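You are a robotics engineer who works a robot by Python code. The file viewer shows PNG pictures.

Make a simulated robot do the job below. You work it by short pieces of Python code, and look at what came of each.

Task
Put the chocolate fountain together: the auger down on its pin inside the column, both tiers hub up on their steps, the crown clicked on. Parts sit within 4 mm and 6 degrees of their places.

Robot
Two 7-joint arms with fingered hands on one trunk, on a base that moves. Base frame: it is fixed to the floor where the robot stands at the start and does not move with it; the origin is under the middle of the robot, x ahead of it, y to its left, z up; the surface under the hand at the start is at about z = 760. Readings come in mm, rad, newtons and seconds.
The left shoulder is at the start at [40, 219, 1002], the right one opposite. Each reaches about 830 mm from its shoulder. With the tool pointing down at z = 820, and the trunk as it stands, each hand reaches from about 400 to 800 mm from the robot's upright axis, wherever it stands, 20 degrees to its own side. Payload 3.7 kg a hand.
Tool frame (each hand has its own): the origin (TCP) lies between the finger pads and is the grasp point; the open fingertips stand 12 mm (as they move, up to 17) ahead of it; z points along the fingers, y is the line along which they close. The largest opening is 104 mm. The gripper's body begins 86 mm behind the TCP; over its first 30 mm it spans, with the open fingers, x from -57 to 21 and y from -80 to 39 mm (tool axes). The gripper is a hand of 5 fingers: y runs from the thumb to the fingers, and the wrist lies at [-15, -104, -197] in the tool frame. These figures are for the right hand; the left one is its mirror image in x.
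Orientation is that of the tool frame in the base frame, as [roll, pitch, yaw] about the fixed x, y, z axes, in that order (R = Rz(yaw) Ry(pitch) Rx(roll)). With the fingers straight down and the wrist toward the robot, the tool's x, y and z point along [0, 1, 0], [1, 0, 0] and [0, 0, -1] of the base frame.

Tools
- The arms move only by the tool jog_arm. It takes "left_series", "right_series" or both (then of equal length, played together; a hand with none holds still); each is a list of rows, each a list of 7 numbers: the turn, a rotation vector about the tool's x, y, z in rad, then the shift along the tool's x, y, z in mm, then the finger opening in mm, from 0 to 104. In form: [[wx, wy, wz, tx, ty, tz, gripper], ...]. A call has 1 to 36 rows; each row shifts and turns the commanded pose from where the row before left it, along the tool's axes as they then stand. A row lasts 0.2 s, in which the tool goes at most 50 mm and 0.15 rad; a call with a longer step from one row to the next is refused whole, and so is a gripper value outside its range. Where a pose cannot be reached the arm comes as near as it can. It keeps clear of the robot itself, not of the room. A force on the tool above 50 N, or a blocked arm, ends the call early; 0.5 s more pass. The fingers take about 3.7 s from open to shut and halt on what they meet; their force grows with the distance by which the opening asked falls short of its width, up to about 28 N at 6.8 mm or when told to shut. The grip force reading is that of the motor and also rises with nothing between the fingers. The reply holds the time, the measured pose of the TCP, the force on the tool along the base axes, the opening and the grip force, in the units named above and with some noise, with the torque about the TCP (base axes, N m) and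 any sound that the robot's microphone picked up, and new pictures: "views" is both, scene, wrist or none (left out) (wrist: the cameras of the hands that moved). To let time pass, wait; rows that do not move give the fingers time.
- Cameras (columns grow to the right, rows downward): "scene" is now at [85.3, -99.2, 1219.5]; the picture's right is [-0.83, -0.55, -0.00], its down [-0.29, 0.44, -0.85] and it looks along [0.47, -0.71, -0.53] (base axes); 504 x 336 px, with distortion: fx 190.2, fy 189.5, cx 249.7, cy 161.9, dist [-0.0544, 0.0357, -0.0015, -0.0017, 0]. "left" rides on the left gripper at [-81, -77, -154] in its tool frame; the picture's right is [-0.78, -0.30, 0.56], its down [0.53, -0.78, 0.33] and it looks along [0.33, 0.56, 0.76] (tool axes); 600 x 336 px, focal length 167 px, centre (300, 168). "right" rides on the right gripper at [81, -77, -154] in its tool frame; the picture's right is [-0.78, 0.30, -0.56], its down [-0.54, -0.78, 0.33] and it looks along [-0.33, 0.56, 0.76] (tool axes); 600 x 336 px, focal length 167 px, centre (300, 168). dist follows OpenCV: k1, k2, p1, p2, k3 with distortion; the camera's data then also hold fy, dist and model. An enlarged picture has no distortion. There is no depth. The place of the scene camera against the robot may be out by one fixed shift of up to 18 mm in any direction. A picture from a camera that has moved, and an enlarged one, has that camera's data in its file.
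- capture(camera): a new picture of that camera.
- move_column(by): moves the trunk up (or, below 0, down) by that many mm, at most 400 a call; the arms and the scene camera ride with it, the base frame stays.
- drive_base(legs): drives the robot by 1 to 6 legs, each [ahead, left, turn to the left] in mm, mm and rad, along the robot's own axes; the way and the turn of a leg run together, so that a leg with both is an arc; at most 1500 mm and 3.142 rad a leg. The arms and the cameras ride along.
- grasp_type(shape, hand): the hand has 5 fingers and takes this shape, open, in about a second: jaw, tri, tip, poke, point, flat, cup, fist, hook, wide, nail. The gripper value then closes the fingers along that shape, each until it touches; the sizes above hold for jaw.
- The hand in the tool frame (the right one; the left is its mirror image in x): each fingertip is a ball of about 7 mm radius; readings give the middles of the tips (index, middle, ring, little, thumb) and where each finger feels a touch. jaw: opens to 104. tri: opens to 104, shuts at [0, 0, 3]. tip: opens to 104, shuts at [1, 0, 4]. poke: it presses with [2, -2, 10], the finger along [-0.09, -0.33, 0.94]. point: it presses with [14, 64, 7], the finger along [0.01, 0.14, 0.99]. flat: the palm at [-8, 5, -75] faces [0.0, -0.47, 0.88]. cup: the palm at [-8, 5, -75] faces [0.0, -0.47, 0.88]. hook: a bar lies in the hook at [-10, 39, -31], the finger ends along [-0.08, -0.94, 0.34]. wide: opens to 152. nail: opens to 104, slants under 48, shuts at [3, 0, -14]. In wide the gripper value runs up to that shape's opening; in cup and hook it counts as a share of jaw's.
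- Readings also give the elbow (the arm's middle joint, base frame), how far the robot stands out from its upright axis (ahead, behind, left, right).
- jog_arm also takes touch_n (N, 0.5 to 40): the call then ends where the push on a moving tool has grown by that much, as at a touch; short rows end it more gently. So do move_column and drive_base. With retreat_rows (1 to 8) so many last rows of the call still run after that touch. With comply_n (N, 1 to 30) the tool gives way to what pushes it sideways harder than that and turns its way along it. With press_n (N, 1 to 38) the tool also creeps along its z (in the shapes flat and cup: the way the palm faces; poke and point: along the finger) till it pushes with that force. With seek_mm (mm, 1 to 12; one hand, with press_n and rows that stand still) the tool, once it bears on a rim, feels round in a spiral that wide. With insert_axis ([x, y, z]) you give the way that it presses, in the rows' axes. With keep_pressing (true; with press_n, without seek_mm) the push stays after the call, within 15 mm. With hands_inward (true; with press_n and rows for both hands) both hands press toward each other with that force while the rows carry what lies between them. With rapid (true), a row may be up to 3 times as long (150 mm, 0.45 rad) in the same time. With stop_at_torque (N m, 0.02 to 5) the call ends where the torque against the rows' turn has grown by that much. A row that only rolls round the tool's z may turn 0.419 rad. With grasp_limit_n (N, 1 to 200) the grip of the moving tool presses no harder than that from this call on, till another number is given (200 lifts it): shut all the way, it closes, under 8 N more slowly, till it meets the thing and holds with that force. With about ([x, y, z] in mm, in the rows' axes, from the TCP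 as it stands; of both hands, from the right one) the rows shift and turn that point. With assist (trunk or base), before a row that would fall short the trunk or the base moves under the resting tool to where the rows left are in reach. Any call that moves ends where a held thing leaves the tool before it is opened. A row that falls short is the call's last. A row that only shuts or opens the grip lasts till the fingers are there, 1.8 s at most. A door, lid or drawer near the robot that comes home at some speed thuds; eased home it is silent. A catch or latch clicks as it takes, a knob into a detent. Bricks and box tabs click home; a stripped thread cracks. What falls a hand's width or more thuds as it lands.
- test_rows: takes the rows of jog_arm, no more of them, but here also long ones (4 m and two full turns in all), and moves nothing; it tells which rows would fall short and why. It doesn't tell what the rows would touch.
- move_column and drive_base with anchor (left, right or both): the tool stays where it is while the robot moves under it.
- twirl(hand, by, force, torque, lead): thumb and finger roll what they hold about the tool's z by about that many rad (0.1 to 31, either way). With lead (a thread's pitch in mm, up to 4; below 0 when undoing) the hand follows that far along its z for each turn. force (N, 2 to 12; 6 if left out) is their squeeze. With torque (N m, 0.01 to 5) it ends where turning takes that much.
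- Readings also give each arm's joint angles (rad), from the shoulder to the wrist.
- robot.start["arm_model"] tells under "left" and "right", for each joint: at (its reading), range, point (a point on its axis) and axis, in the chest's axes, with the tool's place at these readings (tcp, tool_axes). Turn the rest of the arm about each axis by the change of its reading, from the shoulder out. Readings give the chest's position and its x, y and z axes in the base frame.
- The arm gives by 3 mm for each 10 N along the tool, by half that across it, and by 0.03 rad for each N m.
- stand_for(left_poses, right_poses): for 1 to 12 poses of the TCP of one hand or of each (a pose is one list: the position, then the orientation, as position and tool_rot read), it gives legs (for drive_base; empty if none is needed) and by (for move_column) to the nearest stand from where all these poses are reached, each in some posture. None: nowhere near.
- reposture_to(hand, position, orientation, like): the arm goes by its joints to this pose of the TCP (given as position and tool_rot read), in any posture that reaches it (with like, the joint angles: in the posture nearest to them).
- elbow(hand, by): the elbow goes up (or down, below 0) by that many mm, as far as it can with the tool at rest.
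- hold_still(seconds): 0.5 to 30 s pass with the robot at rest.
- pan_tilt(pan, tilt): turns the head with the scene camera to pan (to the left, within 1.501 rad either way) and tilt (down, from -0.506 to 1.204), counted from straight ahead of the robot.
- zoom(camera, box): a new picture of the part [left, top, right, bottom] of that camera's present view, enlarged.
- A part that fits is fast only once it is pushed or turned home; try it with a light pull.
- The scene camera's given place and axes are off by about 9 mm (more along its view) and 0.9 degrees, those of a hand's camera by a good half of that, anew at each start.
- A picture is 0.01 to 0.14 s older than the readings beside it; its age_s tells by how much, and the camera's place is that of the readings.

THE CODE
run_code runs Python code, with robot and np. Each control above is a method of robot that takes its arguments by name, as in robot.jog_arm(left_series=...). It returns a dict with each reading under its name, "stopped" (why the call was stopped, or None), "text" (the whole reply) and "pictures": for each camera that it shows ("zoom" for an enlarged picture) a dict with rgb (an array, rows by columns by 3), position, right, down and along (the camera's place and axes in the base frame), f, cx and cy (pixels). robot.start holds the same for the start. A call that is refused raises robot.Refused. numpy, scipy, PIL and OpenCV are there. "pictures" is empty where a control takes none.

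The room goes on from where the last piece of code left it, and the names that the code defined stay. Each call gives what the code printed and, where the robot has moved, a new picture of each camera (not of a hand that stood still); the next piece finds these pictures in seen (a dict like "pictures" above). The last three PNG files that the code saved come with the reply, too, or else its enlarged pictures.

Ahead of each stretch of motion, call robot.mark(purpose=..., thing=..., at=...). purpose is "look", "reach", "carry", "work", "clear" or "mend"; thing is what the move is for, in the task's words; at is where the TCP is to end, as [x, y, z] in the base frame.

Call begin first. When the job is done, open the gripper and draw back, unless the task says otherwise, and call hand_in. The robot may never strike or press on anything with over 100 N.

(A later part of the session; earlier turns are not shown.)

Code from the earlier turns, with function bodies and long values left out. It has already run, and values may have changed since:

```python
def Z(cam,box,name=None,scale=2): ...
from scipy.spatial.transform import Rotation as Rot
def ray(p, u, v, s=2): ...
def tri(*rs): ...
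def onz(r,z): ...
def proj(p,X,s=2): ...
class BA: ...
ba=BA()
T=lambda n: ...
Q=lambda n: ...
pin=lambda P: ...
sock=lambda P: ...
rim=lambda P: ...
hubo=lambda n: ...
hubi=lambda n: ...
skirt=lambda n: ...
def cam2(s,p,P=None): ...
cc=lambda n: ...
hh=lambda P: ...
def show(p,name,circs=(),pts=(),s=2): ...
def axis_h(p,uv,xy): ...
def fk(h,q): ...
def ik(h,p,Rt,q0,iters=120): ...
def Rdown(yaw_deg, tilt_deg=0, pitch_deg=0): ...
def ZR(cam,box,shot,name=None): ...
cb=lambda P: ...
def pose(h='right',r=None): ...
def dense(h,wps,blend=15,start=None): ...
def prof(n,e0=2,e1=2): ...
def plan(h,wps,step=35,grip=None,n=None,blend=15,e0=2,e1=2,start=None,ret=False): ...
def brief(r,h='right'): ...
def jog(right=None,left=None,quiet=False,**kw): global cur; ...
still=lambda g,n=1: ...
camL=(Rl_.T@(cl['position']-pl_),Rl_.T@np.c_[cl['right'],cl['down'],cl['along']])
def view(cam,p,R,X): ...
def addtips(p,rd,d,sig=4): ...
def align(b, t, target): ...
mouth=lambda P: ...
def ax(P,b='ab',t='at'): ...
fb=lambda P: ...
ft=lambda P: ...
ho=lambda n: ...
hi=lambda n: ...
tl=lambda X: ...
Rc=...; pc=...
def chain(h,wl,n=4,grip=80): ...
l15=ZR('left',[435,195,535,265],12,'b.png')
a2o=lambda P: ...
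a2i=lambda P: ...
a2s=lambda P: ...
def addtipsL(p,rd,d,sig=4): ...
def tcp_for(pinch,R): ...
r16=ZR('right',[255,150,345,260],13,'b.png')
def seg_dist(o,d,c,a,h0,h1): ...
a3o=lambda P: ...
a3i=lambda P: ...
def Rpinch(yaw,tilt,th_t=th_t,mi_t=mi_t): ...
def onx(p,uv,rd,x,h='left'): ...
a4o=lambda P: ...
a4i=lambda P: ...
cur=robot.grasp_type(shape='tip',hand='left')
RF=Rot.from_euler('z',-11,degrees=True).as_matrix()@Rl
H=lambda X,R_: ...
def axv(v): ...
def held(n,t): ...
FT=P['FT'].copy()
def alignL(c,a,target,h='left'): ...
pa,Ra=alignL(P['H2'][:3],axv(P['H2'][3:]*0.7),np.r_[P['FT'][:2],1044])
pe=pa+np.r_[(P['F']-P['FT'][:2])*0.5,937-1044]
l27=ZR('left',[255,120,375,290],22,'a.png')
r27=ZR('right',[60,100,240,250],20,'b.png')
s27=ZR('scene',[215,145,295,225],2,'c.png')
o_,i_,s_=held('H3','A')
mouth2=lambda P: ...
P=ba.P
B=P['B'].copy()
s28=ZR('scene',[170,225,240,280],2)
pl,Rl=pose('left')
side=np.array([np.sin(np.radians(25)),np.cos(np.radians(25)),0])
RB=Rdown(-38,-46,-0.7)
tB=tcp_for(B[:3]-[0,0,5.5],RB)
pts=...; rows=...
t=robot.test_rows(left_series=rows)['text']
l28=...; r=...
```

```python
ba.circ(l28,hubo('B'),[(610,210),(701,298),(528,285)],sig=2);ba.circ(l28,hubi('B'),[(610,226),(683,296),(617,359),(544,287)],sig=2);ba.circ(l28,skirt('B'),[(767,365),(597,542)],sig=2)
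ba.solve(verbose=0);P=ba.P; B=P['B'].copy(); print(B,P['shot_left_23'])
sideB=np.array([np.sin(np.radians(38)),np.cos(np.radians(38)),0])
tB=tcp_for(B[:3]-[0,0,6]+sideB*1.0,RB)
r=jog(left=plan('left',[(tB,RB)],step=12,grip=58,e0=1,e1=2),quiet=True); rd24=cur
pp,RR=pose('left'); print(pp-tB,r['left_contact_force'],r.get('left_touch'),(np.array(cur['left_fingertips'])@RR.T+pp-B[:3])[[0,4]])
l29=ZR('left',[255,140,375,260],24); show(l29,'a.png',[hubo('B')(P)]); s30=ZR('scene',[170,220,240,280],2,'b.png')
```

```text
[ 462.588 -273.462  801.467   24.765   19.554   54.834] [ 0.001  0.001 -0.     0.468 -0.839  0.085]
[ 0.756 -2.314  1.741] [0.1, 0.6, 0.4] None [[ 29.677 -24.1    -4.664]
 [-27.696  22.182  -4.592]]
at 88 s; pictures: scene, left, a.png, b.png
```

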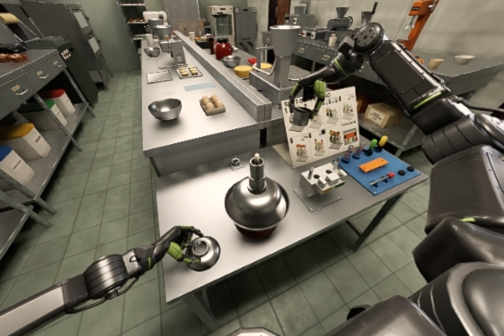

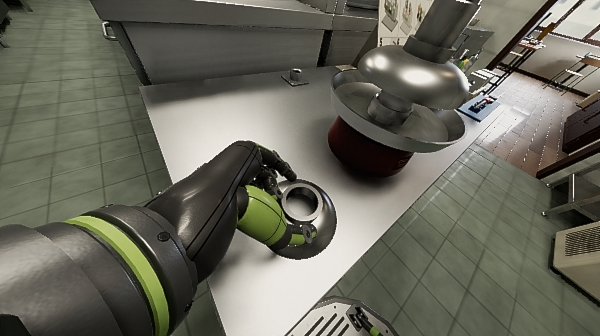

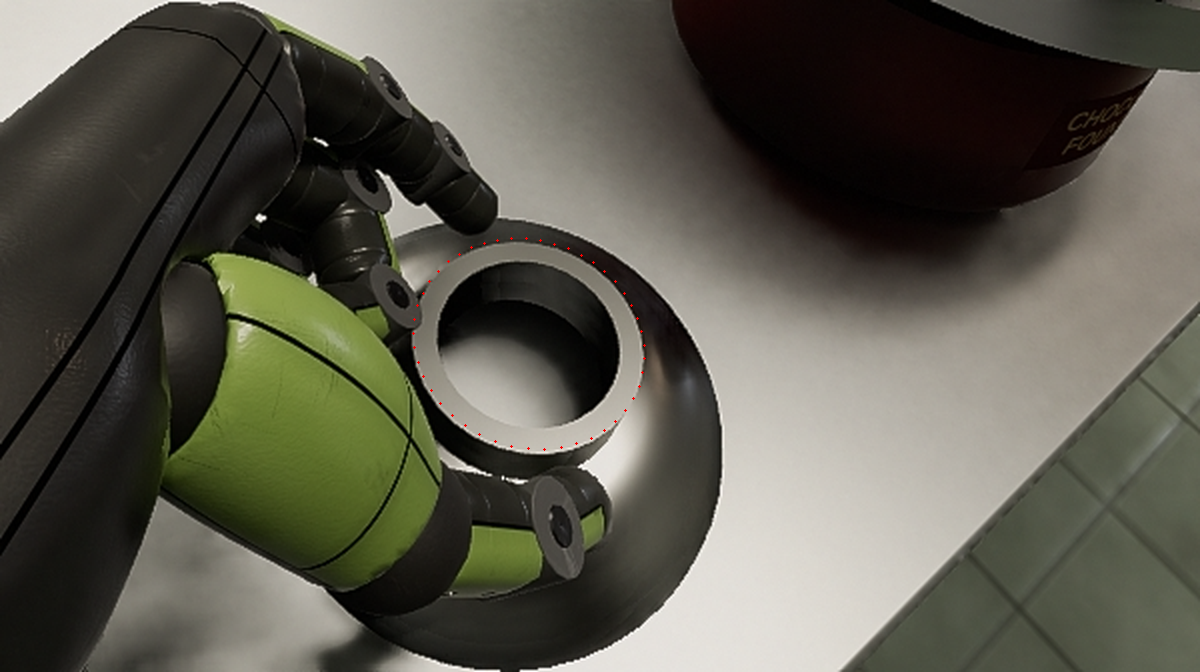

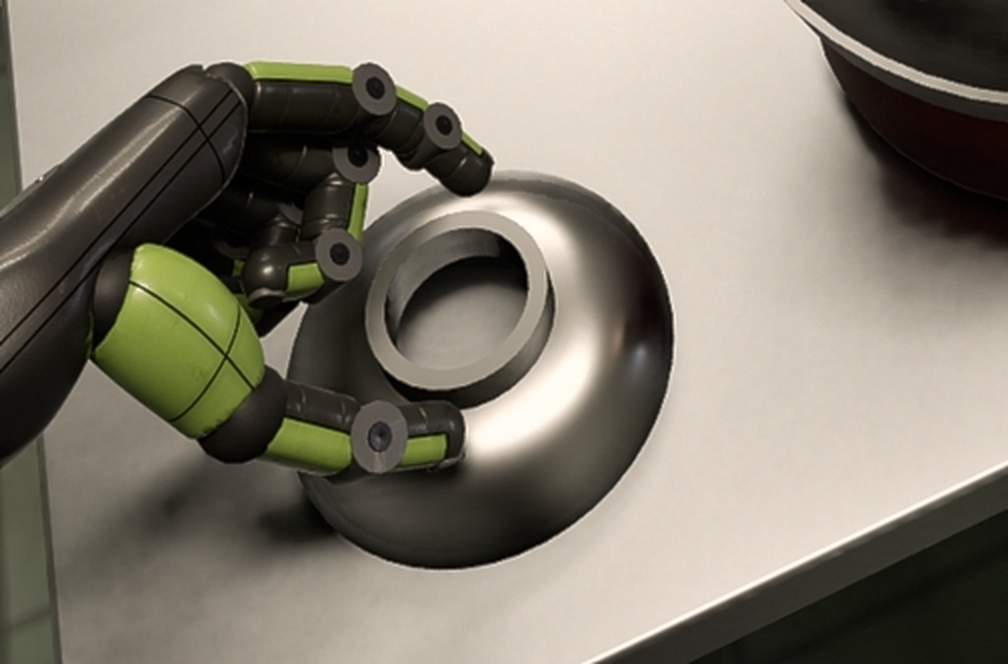

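```python
r=jog(left=still(0,1)); rd25=cur
pl,Rl=pose('left'); hubB_t=Rl.T@(B[:3]-pl); print(hubB_t)
l30=ZR('left',[255,140,375,260],25); show(l30,'a.png',[hubo('B')(P)])
if 36<r['left_gripper_width']<46 and r['left_gripper_force']>10:
    FT=P['FT2'].copy()
    robot.mark(purpose='carry',thing='small tier',at=[FT[0],FT[1],996])
    RF=Rot.from_euler('z',10,degrees=True).as_matrix()@Rl
    H=lambda X,R_:np.array(X)-R_@hubB_t
    dv=(B[:2]-FT[:2])/np.linalg.norm(B[:2]-FT[:2])
    lrows,pts=plan('left',[(pl+[0,0,140],Rl),(H(np.r_[FT[:2]+dv*115,1118],RF),RF),(H(np.r_[FT[:2],1112],RF),RF),(H(np.r_[FT[:2],1085],RF),RF)],step=30,grip=0,ret=True,e0=3,e1=3,blend=12)
    print(np.c_[np.linalg.norm(pts[:,:2]-FT[:2],axis=1),pts[:,2]-38].T.round())
    t=robot.test_rows(left_series=lrows)['text']; print(t[:100])
    if t.startswith('every'):
        r=jog(left=lrows); rd26=cur
        l31=ZR('left',[255,150,375,290],26,'a.png'); r31=ZR('right',[30,60,230,220],20,'b.png'); s31=ZR('scene',[220,120,295,195],2,'c.png')
```

```text
t: 89.7
left_position: [465.5, -273.0, 799.8]
left_tool_rot: [3.125, 0.799, 0.895]
left_contact_force: [0.8, -0.3, 0.1]
left_mean force: [0.13, -0.04, -0.09]
left_wrist_torque: [0.03, 0.02, -0.01]
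left_gripper_width: 41.7
left_gripper_force: 16.6
left_shape: tip
left_fingertips: [[-0.6, 27.8, 4.4], [8.3, -2.9, -53.3], [25.4, -6.7, -61.5], [36.3, -7.2, -67.4], [-0.1, -29.7, 3.1]]
left_touch: [[-1.0, 23.9, 5.2], -, -, -, [-0.8, -25.4, 4.8]]
left_joint angles: [1.025, 0.787, -1.677, 1.906, -2.548, 0.293, -1.621]
left_elbow: [456.1, 191.0, 1027.1]
right_position: [453.9, -689.7, 1089.9]
right_tool_rot: [-3.139, -0.318, 1.66]
right_contact_force: [0.3, 0.3, -0.6]
right_mean force: [0.06, 0.05, -0.41]
right_wrist_torque: [0.05, 0.01, -0.03]
right_gripper_width: 45.1
right_gripper_force: 14.1
right_shape: tri
right_fingertips: [[7.9, 31.0, 4.6], [-8.8, 29.5, 3.8], [-24.1, -3.7, -65.6], [-37.0, -6.2, -71.6], [-0.2, -31.2, 2.5]]
right_touch: [[5.8, 27.3, 3.4], [-8.6, 26.4, 4.3], -, -, [-0.1, -26.2, 2.4]]
right_joint angles: [1.51, 1.114, -1.019, 1.19, 1.829, -1.489, -0.206]
right_elbow: [107.9, -669.4, 1152.7]
left joints allow a turn about the tool's z of: [2.443, -5.934]
[-2.716 -1.989  0.368]
[[ 208.  208.  208.  208.  208.  208.  207.  198.  184.  171.  157.  144.  130.  113.   84.   55.   25.    6.    3.    3.]
 [ 762.  769.  784.  806.  835.  864.  894.  921.  947.  973.  999. 1025. 1051. 1074. 1077. 1075. 1073. 1067. 1053. 1045.]]
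every row is in reach
left fingertips at the last pose, as now bent (base frame): [[463.0, -492.0, 1
t: 93.9
left_position: [437.9, -477.1, 1081.6]
left_tool_rot: [3.132, 0.798, 1.074]
left_contact_force: [0.2, 0.1, -0.5]
left_wrist_torque: [0.03, 0.02, 0.03]
left_gripper_width: 40.9
left_gripper_force: 15.8
left_shape: tip
left_fingertips: [[-0.1, 26.8, 3.8], [8.2, -1.9, -58.4], [25.0, -4.7, -66.1], [37.1, -5.9, -71.5], [-0.1, -29.7, 3.1]]
left_touch: [[-1.7, 24.0, 4.9], -, -, -, [-0.8, -25.4, 4.1]]
left_joint angles: [1.688, 0.183, -1.499, 1.785, -2.176, 0.923, -1.175]
left_elbow: [504.2, -10.0, 1188.3]
right_position: [454.0, -689.5, 1090.1]
right_tool_rot: [-3.139, -0.318, 1.66]
right_contact_force: [-0.3, -0.3, -0.5]
right_wrist_torque: [-0.02, 0.01, 0.03]
right_gripper_width: 45.2
right_gripper_force: 14.1
right_shape: tri
right_fingertips: [[9.3, 30.8, 3.6], [-8.8, 29.5, 3.8], [-24.1, -3.7, -65.6], [-37.0, -6.2, -71.6], [0.8, -31.6, 2.9]]
right_touch: [[7.2, 27.7, 3.1], [-8.3, 25.2, 4.3], -, -, [1.6, -26.1, 2.6]]
right_joint angles: [1.517, 1.114, -1.019, 1.194, 1.827, -1.492, -0.199]
right_elbow: [108.7, -667.6, 1151.4]
left joints allow a turn about the tool's z of: [2.967, -2.269]
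at 94 s; pictures: scene, left, a.png, b.png, c.png
```

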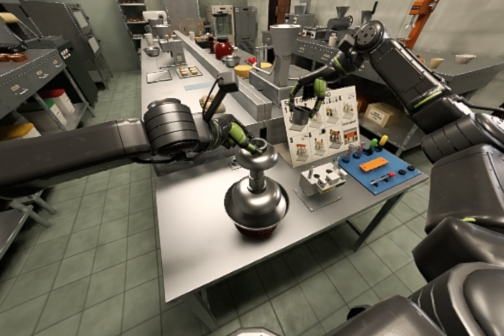

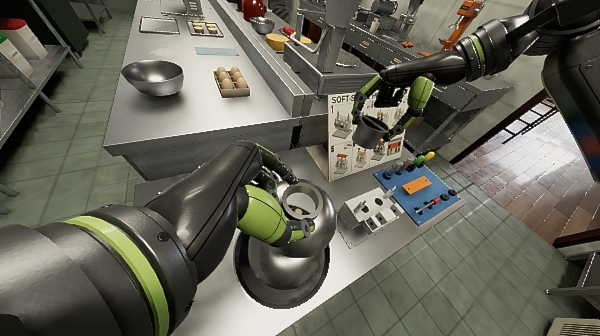

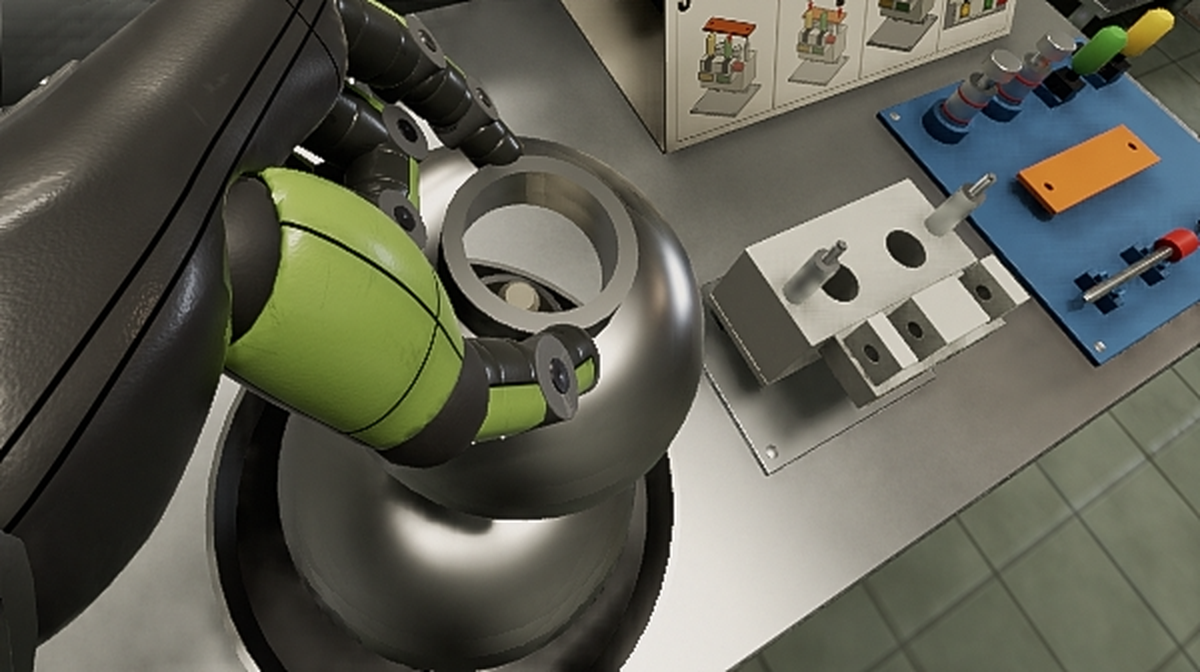

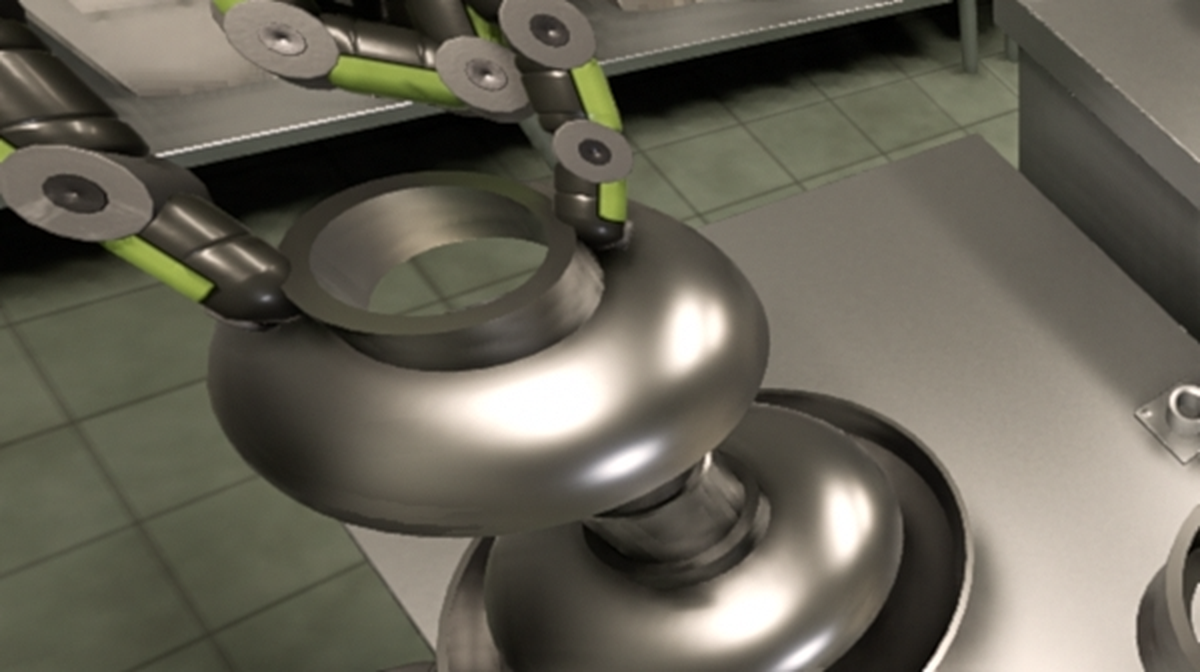

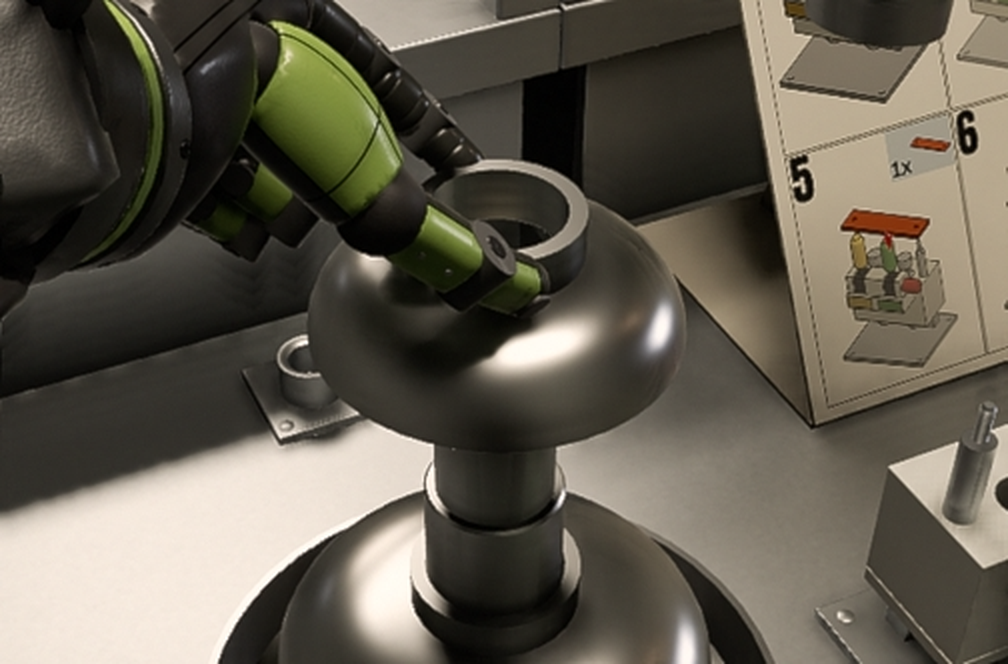

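```python
ba.add('H4',[436,-479,1084,0,0]); o_,i_,s_=held('H4','B')
ba.circ(l31,o_,[(533,155),(639,250),(441,240),(520,330)],sig=2);ba.circ(l31,i_,[(533,172),(619,248),(543,313),(462,238)],sig=2);ba.circ(l31,s_,[(520,519),(705,325),(650,466)],sig=2)
ba.circ(r31,o_,[(278,262),(450,171),(577,240),(400,335)],sig=2);ba.circ(r31,i_,[(309,260),(450,185),(551,240),(405,315)],sig=2);ba.circ(r31,s_,[(460,536),(770,340),(660,487)],sig=2)
ba.circ(s31,o_,[(589,212),(500,159)]);ba.circ(s31,i_,[(571,211),(500,170)]);ba.circ(s31,s_,[(306,320),(688,325),(497,451)])
ba.pt(l31,Q('sp2'),(771,452));ba.pt(l31,T('sg'),(666,153),sig=3)
ba.add('AT2',P['AT'].copy());ba.pt(l31,Q('AT2'),(520,296));ba.pt(r27,Q('AT2'),(467,172));ba.pt(s27,Q('AT2'),(515,79))
ba.solve(verbose=0);P=ba.P
print({k:P[k] for k in ('H4','AT','AT2','FT2','F','shot_left_26')})
bad=0
for o in ba.obs[-14:]:
    e=ba.res1(o,P,{}); bad=max(bad,np.abs(e).max()); print(e)
if bad<4:
    pa,Ra=alignL(P['H4'][:3],axv(P['H4'][3:]),np.r_[P['FT2'][:2],P['FT2'][2]+22])
    r=jog(left=plan('left',[(pa,Ra)],step=12,grip=0,e0=1,e1=2)); rd27=cur
    l32=ZR('left',[270,170,340,240],27,'a.png'); r32=ZR('right',[70,110,170,190],20,'b.png'); s32=ZR('scene',[237,140,277,180],2,'c.png')
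```

```text
{'H4': array([ 437.574, -480.172, 1084.344,   -0.002,   -0.004]), 'AT': array([ 436.763, -478.32 , 1054.047]), 'AT2': array([ 436.758, -478.392, 1054.229]), 'FT2': array([ 435.943, -478.706, 1031.106]), 'F': array([ 436.135, -478.144]), 'shot_left_26': array([-0.   ,  0.002, -0.001,  0.511,  0.027, -0.02 ])}
[-0.061  0.295  0.46  -0.118]
[-0.523  0.161 -0.026  0.411]
[ 0.374  1.268 -0.893]
[-0.761  0.19   0.014  0.092]
[ 1.195  0.733  0.77  -0.401]
[-0.091 -0.363  1.655]
[0.073 0.358]
[ 0.52  -0.251]
[1.019 0.398 0.677]
[ 1.177 -0.095]
[-0.213  0.003]
[-0.133  0.176]
[ 0.107 -0.298]
[0.441 0.06 ]
t: 95.2
left_position: [437.9, -474.9, 1051.0]
left_tool_rot: [3.136, 0.808, 1.074]
left_contact_force: [0.0, -0.6, -2.1]
left_wrist_torque: [0.0, 0.02, -0.01]
left_gripper_width: 40.9
left_gripper_force: 16.3
left_shape: tip
left_fingertips: [[-0.1, 26.8, 3.8], [8.2, -1.9, -58.4], [25.0, -4.7, -66.1], [37.1, -5.9, -71.5], [-0.1, -29.7, 3.1]]
left_touch: [[-0.7, 24.1, 5.7], -, -, -, [-0.2, -24.9, 4.4]]
left_joint angles: [1.63, 0.192, -1.545, 1.808, -2.271, 0.89, -1.124]
left_elbow: [505.0, -8.1, 1170.8]
right_position: [453.9, -689.8, 1090.0]
right_tool_rot: [-3.139, -0.318, 1.66]
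right_contact_force: [0.1, 0.3, -0.6]
right_wrist_torque: [0.03, -0.01, 0.0]
right_gripper_width: 45.2
right_gripper_force: 14.2
right_shape: tri
right_fingertips: [[9.5, 30.6, 4.5], [-8.8, 29.5, 3.8], [-24.1, -3.7, -65.6], [-37.0, -6.2, -71.6], [0.0, -31.1, 3.4]]
right_touch: [[7.1, 26.4, 2.9], [-8.0, 25.7, 3.9], -, -, [-0.5, -26.1, 2.6]]
right_joint angles: [1.513, 1.115, -1.019, 1.196, 1.827, -1.491, -0.201]
right_elbow: [106.0, -670.4, 1148.9]
left joints allow a turn about the tool's z of: [2.967, -2.618]
at 95 s; pictures: scene, left, a.png, b.png, c.png
```

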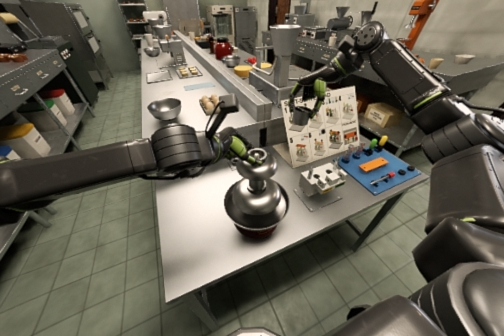

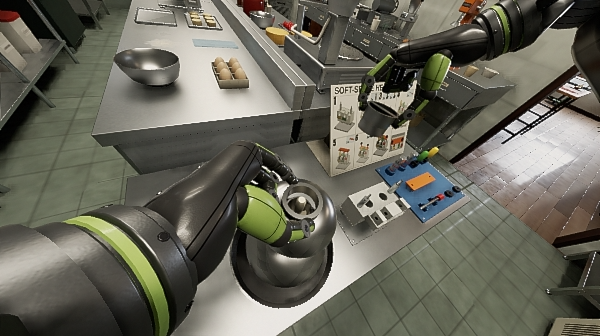

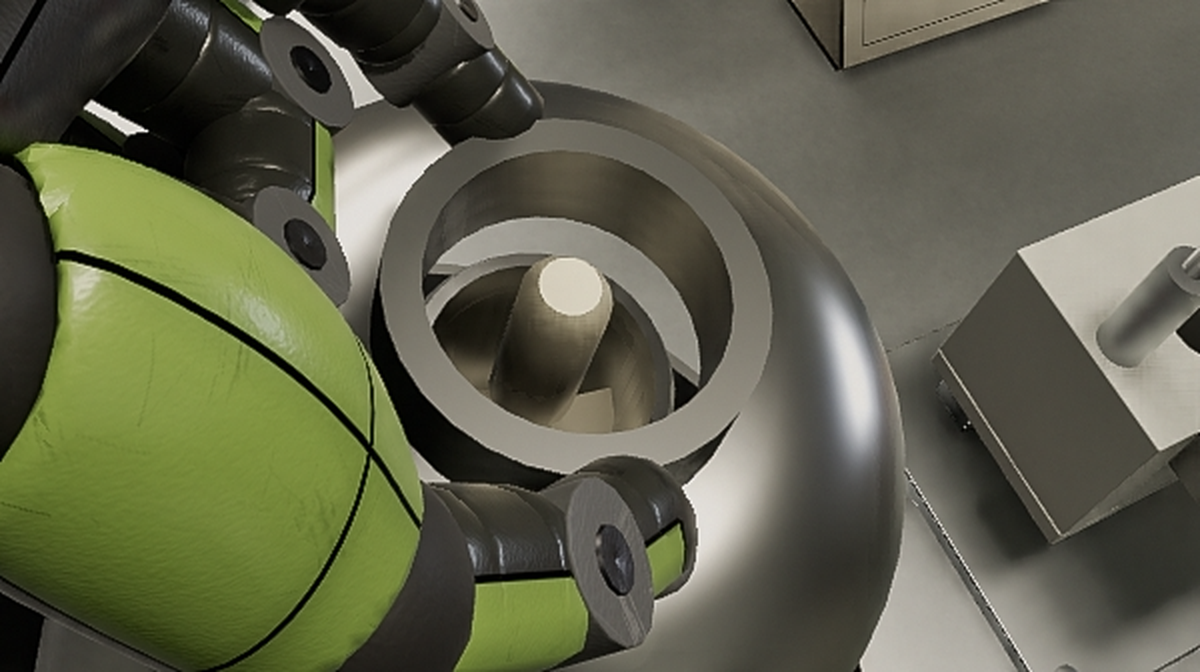

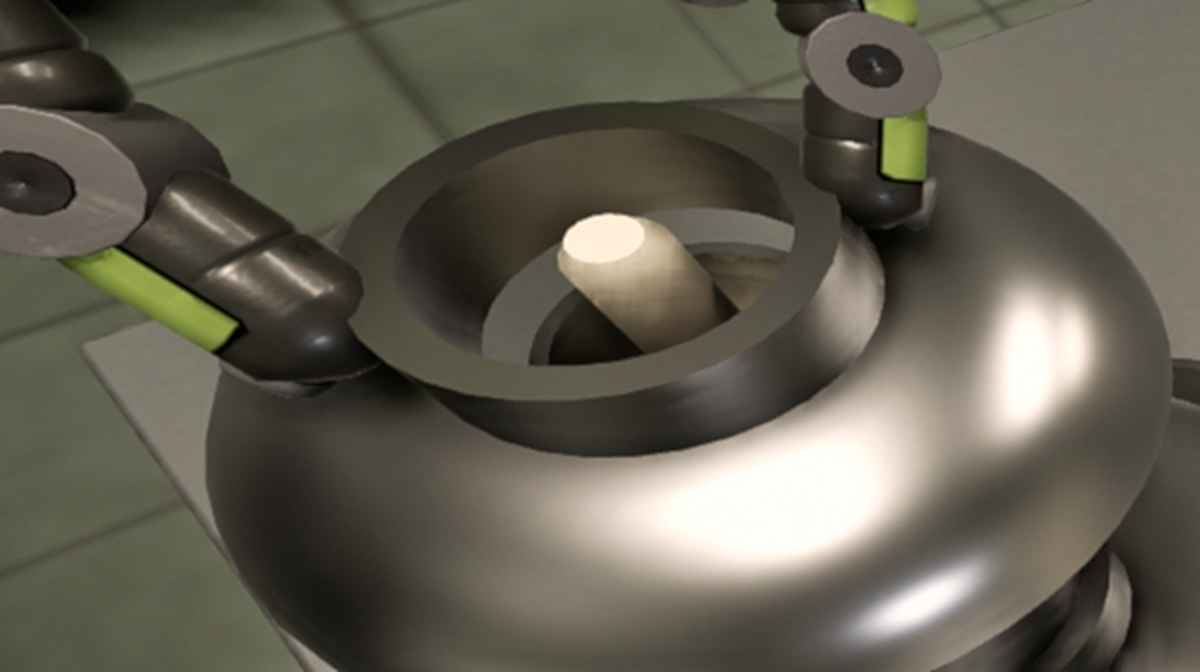

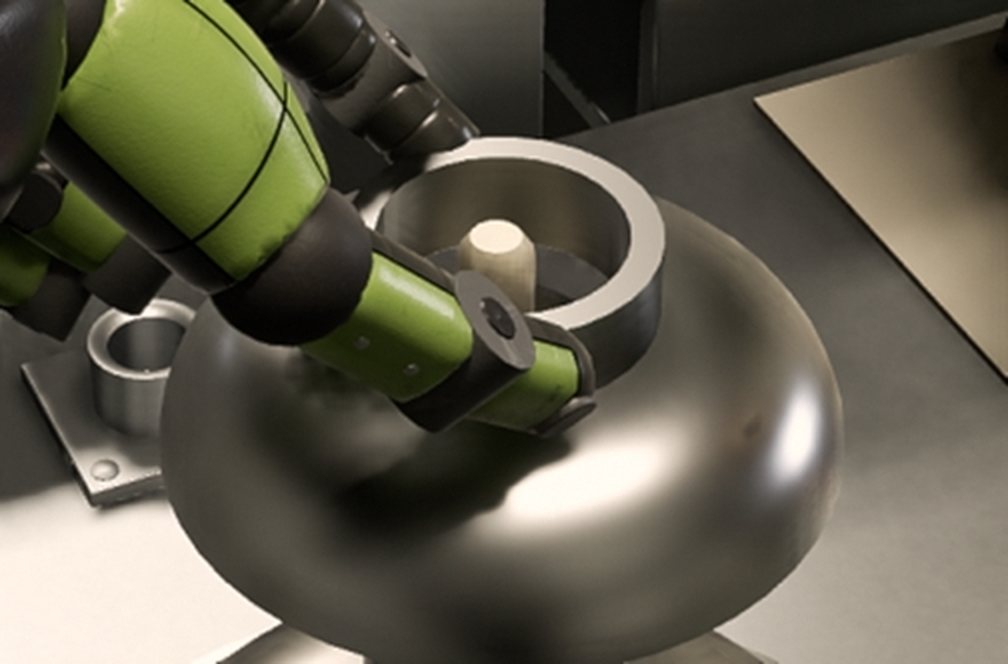

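```python
ba.reg(r32,'right',27)
ba.add('H5',[436,-479,1053,0,0]); o_,i_,s_=held('H5','B')
ba.circ(l32,o_,[(565,118),(773,300),(380,280)],sig=3);ba.circ(l32,i_,[(565,150),(734,298),(585,434),(421,280)],sig=3);ba.circ(l32,s_,[(905,465)],sig=3)
ba.circ(r32,o_,[(645,101),(841,210),(545,401)],sig=3);ba.circ(r32,i_,[(393,270),(640,128),(795,220),(550,366)],sig=3)
ba.circ(s32,o_,[(665,237),(505,137)],sig=3);ba.circ(s32,i_,[(631,236),(505,157)],sig=3);ba.circ(s32,s_,[(160,440),(846,445)],sig=3)
ba.pt(l32,Q('AT2'),(570,287),sig=3);ba.pt(r32,Q('AT2'),(604,238),sig=3);ba.pt(s32,Q('AT2'),(496,237),sig=3)
ba.circ(l32,mouth2,[(657,395),(470,283)],sig=3);ba.circ(r32,mouth2,[(549,355),(730,253)],sig=3)
ba.solve(verbose=0);P=ba.P
print({k:P[k] for k in ('H5','AT2','FT2','F','shot_left_27')})
bad=0
for o in ba.obs[-13:]:
    e=ba.res1(o,P,{}); bad=max(bad,np.abs(e).max()); print(e)
if bad<4 and np.linalg.norm(P['H5'][:2]-P['FT2'][:2])<3:
    pa,Ra=alignL(P['H5'][:3],axv(P['H5'][3:]*0.6),np.r_[P['FT2'][:2],P['H5'][2]-3])
    pe=pa+[0,0,994-(P['H5'][2]-3)]
    rows=plan('left',[(pa,Ra),(pe,)],step=5,grip=0,blend=1,e0=2,e1=3)
    r=jog(left=rows,touch_n=5); rd28=cur; print(len(rows),pe)
    l33=ZR('left',[255,140,375,290],28,'a.png'); r33=ZR('right',[60,100,240,250],28,'b.png'); s33=ZR('scene',[220,140,295,215],2,'c.png')
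```

```text
{'H5': array([ 436.186, -479.198, 1054.563,    0.012,    0.   ]), 'AT2': array([ 436.767, -478.319, 1054.13 ]), 'FT2': array([ 436.085, -478.581, 1031.307]), 'F': array([ 436.15 , -478.146]), 'shot_left_27': array([ 0.   ,  0.   , -0.   ,  0.274, -0.403,  0.147])}
[-0.083 -0.046 -0.232]
[-0.091  0.033  0.013  0.089]
[0.502]
[-0.004  0.027  0.306]
[0.037 0.249 0.104 0.088]
[-0.141  0.165]
[-0.262 -0.05 ]
[-0.096 -0.579]
[ 0.268 -0.431]
[-0.126 -0.083]
[-0.115  0.149]
[-0.244  0.432]
[0.252 0.296]
t: 98.8
left_position: [438.4, -475.0, 995.5]
left_tool_rot: [3.115, 0.803, 1.061]
left_contact_force: [-0.1, 1.0, 1.7]
left_wrist_torque: [-0.03, 0.0, 0.0]
left_gripper_width: 41.1
left_gripper_force: 16.4
left_shape: tip
left_fingertips: [[-0.1, 26.8, 3.8], [8.2, -1.9, -58.4], [25.0, -4.7, -66.1], [37.1, -5.9, -71.5], [-0.5, -30.4, 3.3]]
left_touch: [[-1.0, 23.1, 5.2], -, -, -, [-2.1, -25.1, 3.4]]
left_joint angles: [1.511, 0.188, -1.602, 1.806, -2.443, 0.857, -1.08]
left_elbow: [504.4, -10.3, 1128.4]
right_position: [453.9, -689.6, 1089.9]
right_tool_rot: [-3.139, -0.318, 1.66]
right_contact_force: [0.3, -0.1, -1.2]
right_wrist_torque: [0.01, 0.0, -0.02]
right_gripper_width: 45.1
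right_gripper_force: 14.2
right_shape: tri
right_fingertips: [[9.5, 30.6, 4.5], [-9.3, 30.5, 3.5], [-24.1, -3.7, -65.6], [-37.0, -6.2, -71.6], [-1.6, -30.6, 2.8]]
right_touch: [[7.5, 27.1, 3.0], [-7.6, 25.9, 2.9], -, -, [-1.1, -26.1, 1.8]]
right_joint angles: [1.513, 1.114, -1.019, 1.194, 1.827, -1.491, -0.202]
right_elbow: [106.0, -670.4, 1148.9]
left joints allow a turn about the tool's z of: [3.142, -5.061]
stopped in row 15 (left hand): the force on the tool changed by as much as was asked; the commanded pose now lies on the row's line, as far along as the tool got
15 [ 437.824 -474.282  990.45 ]
at 99 s; pictures: scene, left, a.png, b.png, c.png
```

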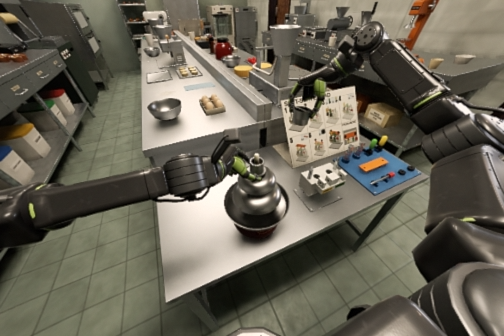

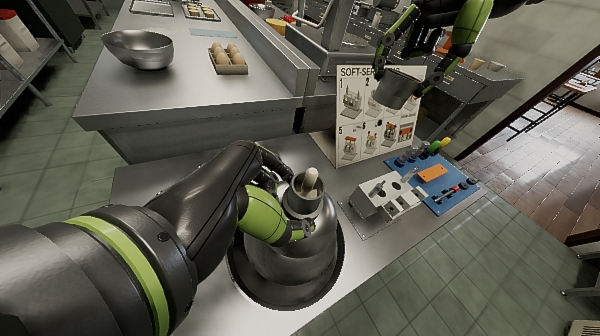

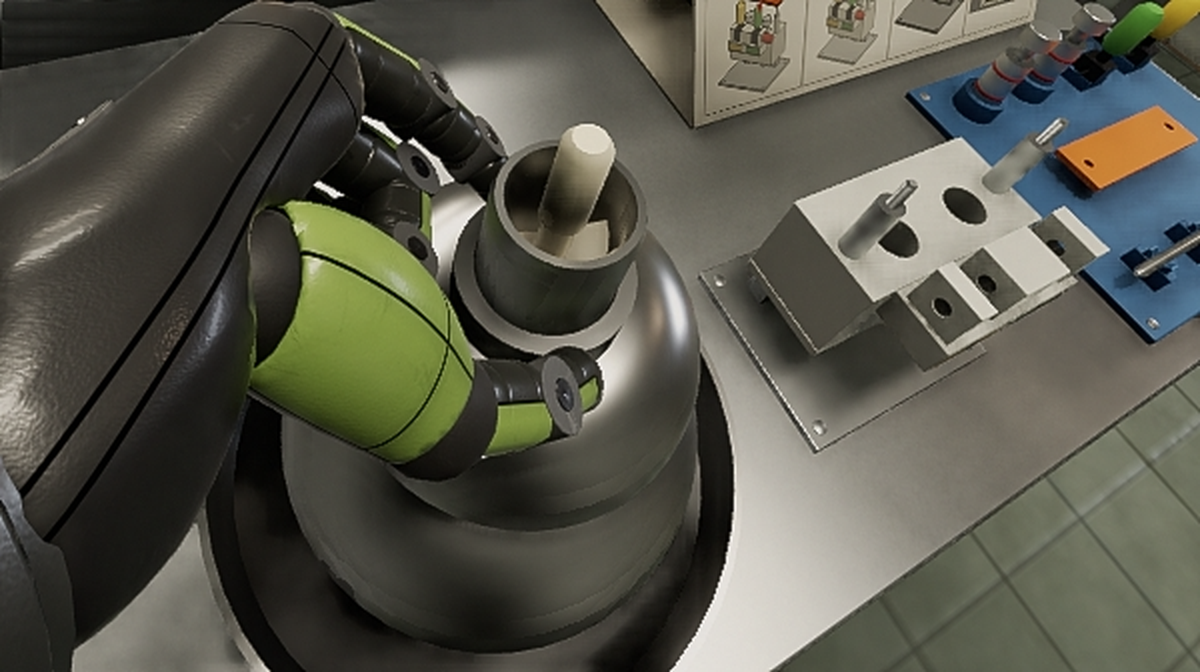

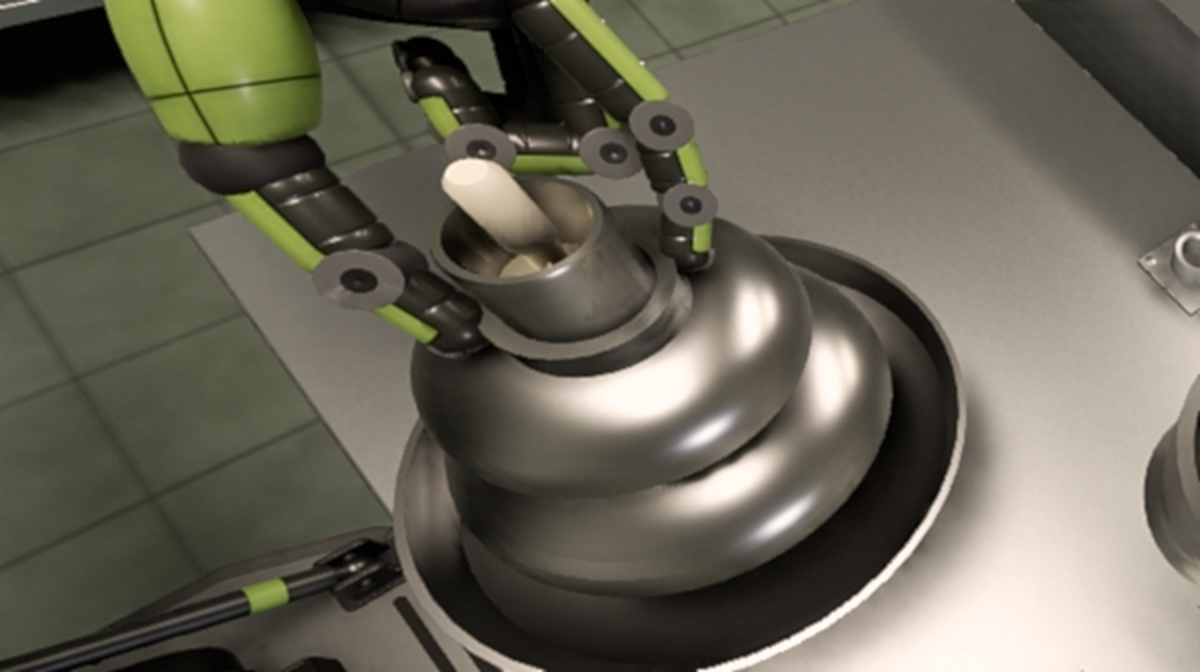

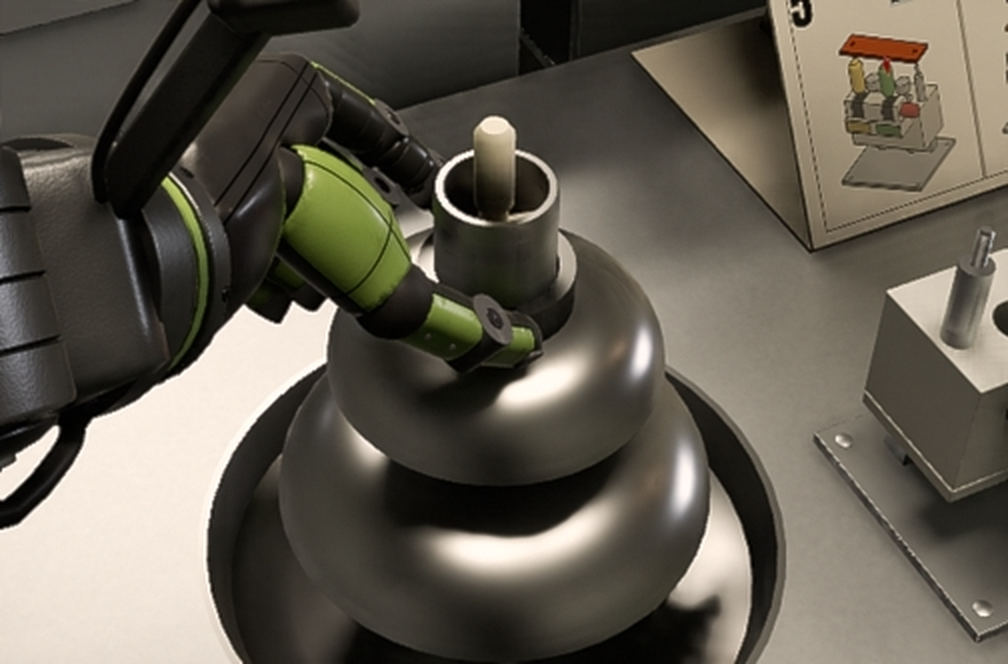

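```python
r34=ZR('right',[255,150,345,260],28,'a.png'); l34=ZR('left',[365,45,435,120],28,'b.png'); s34=ZR('scene',[285,97,320,132],2,'c.png')
pl,Rl=pose('left'); side=np.array([np.sin(np.radians(28)),np.cos(np.radians(28)),0])
for d,z in ((170,0),(170,-40),(200,-20)):
    X=pl+side*d+[0,0,z]; print(X,(X+Rl@camL[0]).round(),view(camL,X,Rl,[np.r_[FT[:2],z] for z in (900,1030,1100)]))
```

```text
[ 518.21  -324.899  995.5  ] [ 475. -238. 1158.] [[380.0, 206.0], [433.0, 160.0], [489.0, 112.0]]
[ 518.21  -324.899  955.5  ] [ 475. -238. 1118.] [[392.0, 195.0], [461.0, 136.0], [540.0, 67.0]]
[ 532.294 -298.41   975.5  ] [ 489. -211. 1138.] [[398.0, 198.0], [462.0, 146.0], [529.0, 92.0]]
at 99 s; pictures: a.png, b.png, c.png
```

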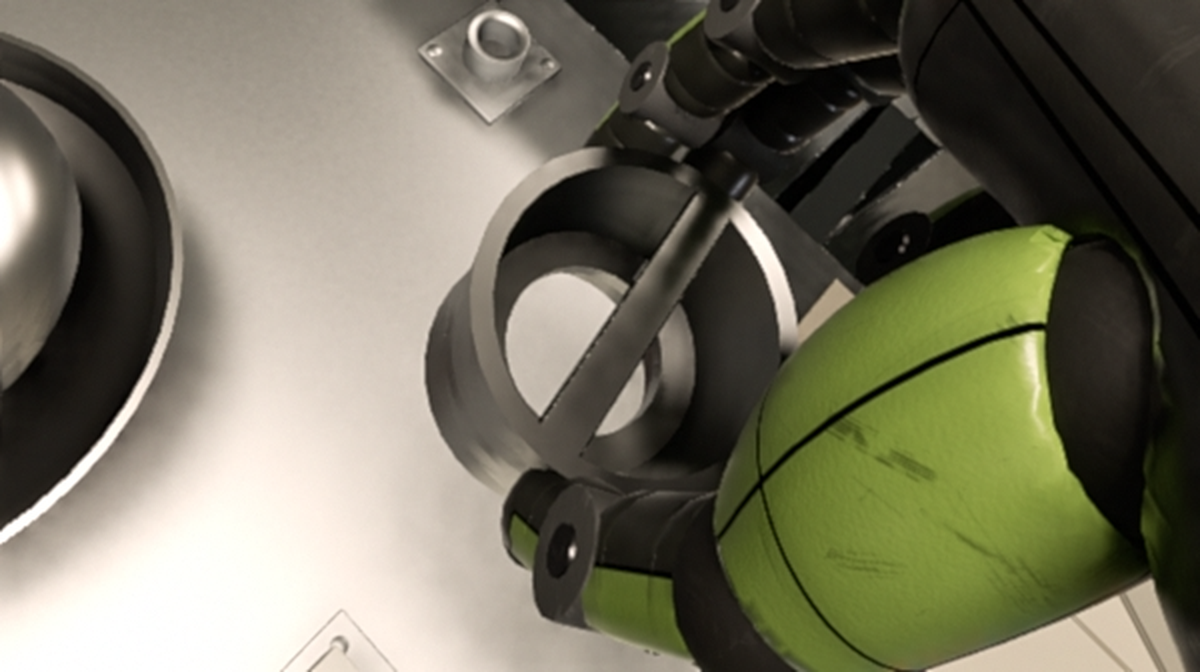

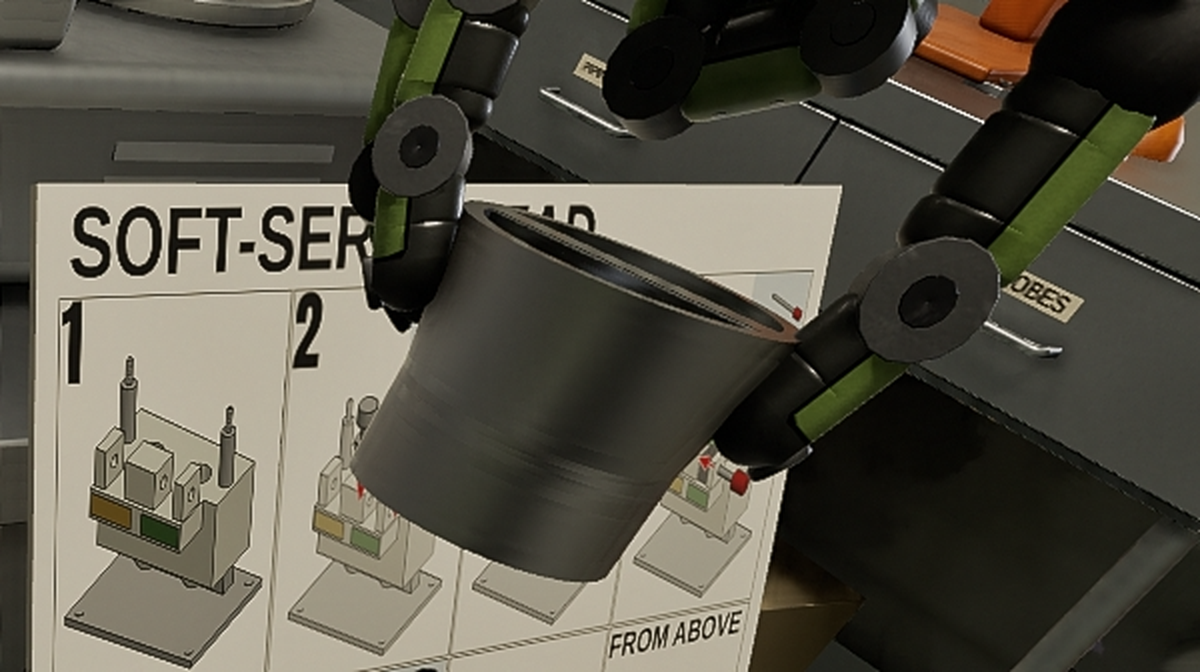

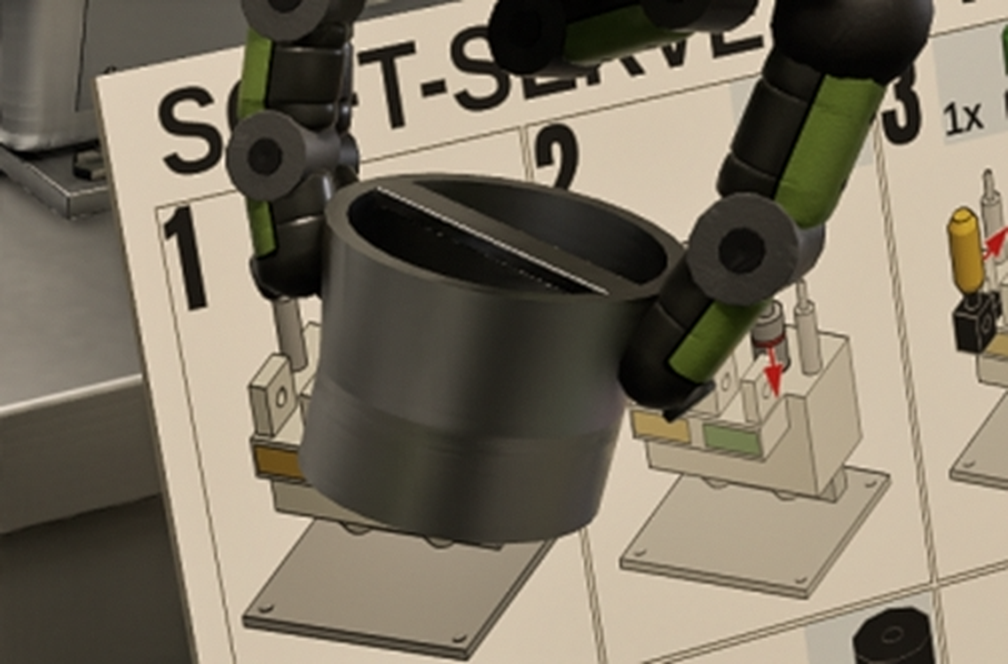

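```python
pr,Rr=pose('right')
ba.add('Kb',[41,25.2,25.6]); ba.add('Kl',[25,16,22]) # height, bottom radius, top inner radius; ledge depth, ledge inner radius, ledge outer radius
def crown(n):
    a=lambda P:axv(P[n][3:]) if len(P[n])==5 else np.array([0,0,1.])
    return (lambda P:(P[n][:3],P['K'][3],a(P))),(lambda P:(P[n][:3],P['Kb'][2],a(P))),(lambda P:(P[n][:3]-a(P)*P['Kb'][0],P['Kb'][1],a(P))),(lambda P:(P[n][:3]-a(P)*P['Kl'][0],P['Kl'][1],a(P)))
ba.add('K1',np.r_[pr+[0,0,9],0.01,-0.1]); ko,ki,kb,kl=crown('K1')
ba.circ(r34,ko,[(469,295),(605,147),(797,345)],sig=3);ba.circ(r34,ki,[(495,295),(610,165),(779,350)],sig=3);ba.circ(r34,kb,[(425,365),(465,465)],sig=3);ba.circ(r34,kl,[(505,340),(568,265),(663,370),(600,437)],sig=3)
ba.circ(l34,ko,[(466,202),(798,336),(630,245),(630,298)],sig=3);ba.circ(l34,kb,[(351,468),(590,582),(470,551)],sig=3)
ba.circ(s34,ko,[(326,210),(430,173),(570,305)],sig=3);ba.circ(s34,kb,[(299,462),(510,544),(590,518)],sig=3)
ko0,ki0,kb0,kl0=crown('K')
ba.circ(l15,kb0,[(213,315),(515,579),(320,497)],sig=4);ba.circ(l15,ki0,[(416,205),(948,430)],sig=4);ba.circ(l15,kl0,[(455,239),(659,410),(570,283)],sig=4)
ba.circ(r16,kl0,[(494,340),(555,269),(655,370),(590,437)],sig=3)
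ba.extra.append(lambda P:(P['K'][2]-P['Kb'][0]-P['T'][0])/0.3)
ba.solve(verbose=0);P=ba.P
print({k:P[k] for k in ('K1','K','Kb','Kl','FT2','AT2','T')},pr)
for o in ba.obs[-12:]: print(ba.res1(o,P,{}))
kc_t=Rr.T@(P['K1'][:3]-pr); ka_t=Rr.T@axv(P['K1'][3:]); print(kc_t,ka_t)
```

```text
{'K1': array([ 454.719, -690.179, 1098.692,   -0.   ,   -0.125]), 'K': array([ 592.393, -570.674,  803.204,   28.799]), 'Kb': array([41.463, 25.134, 25.371]), 'Kl': array([24.394, 15.338, 23.212]), 'FT2': array([ 436.089, -478.564, 1031.287]), 'AT2': array([ 436.771, -478.3  , 1054.112]), 'T': array([761.839])} [ 453.9 -689.6 1089.9]
[ 0.496  0.215 -0.204]
[-0.864  0.407 -0.326]
[ 0.124 -0.152]
[0.001 0.209 0.326 0.59 ]
[-0.122 -0.264  0.351 -0.158]
[-0.189  0.203  0.039]
[ 0.07  -0.507 -0.091]
[-0.662  0.546 -0.703]
[ 0.747 -0.109  0.54 ]
[0.36  0.218]
[-0.261  0.022 -0.752]
[-0.498 -0.353  0.978 -0.277]
[ 2.132  0.742 -8.556] [ 0.192 -0.014 -0.981]
at 99 s; pictures: none, as the robot has not moved
```

```python
FT=P['FT2'].copy()
pl,Rl=pose('left'); LP=pl+side*200+[0,0,-10]
robot.mark(purpose='clear',thing='small tier',at=list(LP))
r=jog(left=still(54,1),quiet=True); print(r['left_gripper_width'],r['left_contact_force'],r.get('left_touch'),r['stopped'])
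lrows=plan('left',[(pl+side*70+[0,0,8],Rl),(LP,Rl)],step=36,grip=70,e0=3,e1=2)
r=jog(left=lrows,quiet=True); print(r['stopped'],r['left_position'])
pr,Rr=pose('right')
pa,Ra=alignL(pr+Rr@kc_t,Rr@ka_t,np.r_[FT[:2],FT[2]+41.5+6],'right')
robot.mark(purpose='carry',thing='crown',at=list(pa-[0,0,19]))
rrows,pts=plan('right',[(np.r_[(pr[:2]+pa[:2])/2,pa[2]+38],Ra),(pa+[0,0,36],Ra),(pa,Ra)],step=30,grip=0,blend=7,e0=2,e1=4,ret=True)
print(np.c_[np.linalg.norm(pts[:,:2]-pa[:2],axis=1),pts[:,2]-33].T.round())
t=robot.test_rows(right_series=rrows)['text']; print(t[:100])
if t.startswith('every'):
    r=jog(rrows); rd29=cur
    r35=ZR('right',[255,150,345,260],29,'a.png'); l35=ZR('left',[425,100,505,180],29,'b.png'); s35=ZR('scene',[237,135,280,180],2,'c.png')
```

```text
55.2 [-0.2, 0.1, -0.3] None None
None [534.4, -299.6, 986.3]
[[ 212.  203.  185.  158.  131.  104.   77.   50.   23.    2.    0.    0.    0.]
 [1057. 1058. 1061. 1066. 1071. 1075. 1074. 1074. 1073. 1069. 1053. 1042. 1037.]]
every row is in reach
right fingertips at the last pose, as now bent (base frame): [[464.0, -466.0, 
t: 105.1
right_position: [434.6, -478.1, 1070.7]
right_tool_rot: [-3.13, -0.191, 1.654]
right_contact_force: [0.4, -0.1, -0.5]
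right_wrist_torque: [-0.02, 0.0, 0.03]
right_gripper_width: 45.1
right_gripper_force: 13.5
right_shape: tri
right_fingertips: [[9.5, 30.6, 4.5], [-8.9, 30.5, 4.4], [-24.1, -3.7, -65.6], [-37.0, -6.2, -71.6], [0.4, -31.3, 2.7]]
right_touch: [[7.1, 26.2, 3.0], [-8.5, 25.8, 3.3], -, -, [0.1, -26.3, 2.1]]
right_joint angles: [1.47, 1.133, -1.049, 2.04, 1.569, -1.333, 0.56]
right_elbow: [99.0, -672.6, 1146.2]
right joints allow a turn about the tool's z of: [2.967, -3.142]
at 105 s; pictures: scene, right, left, a.png, b.png, c.png
```

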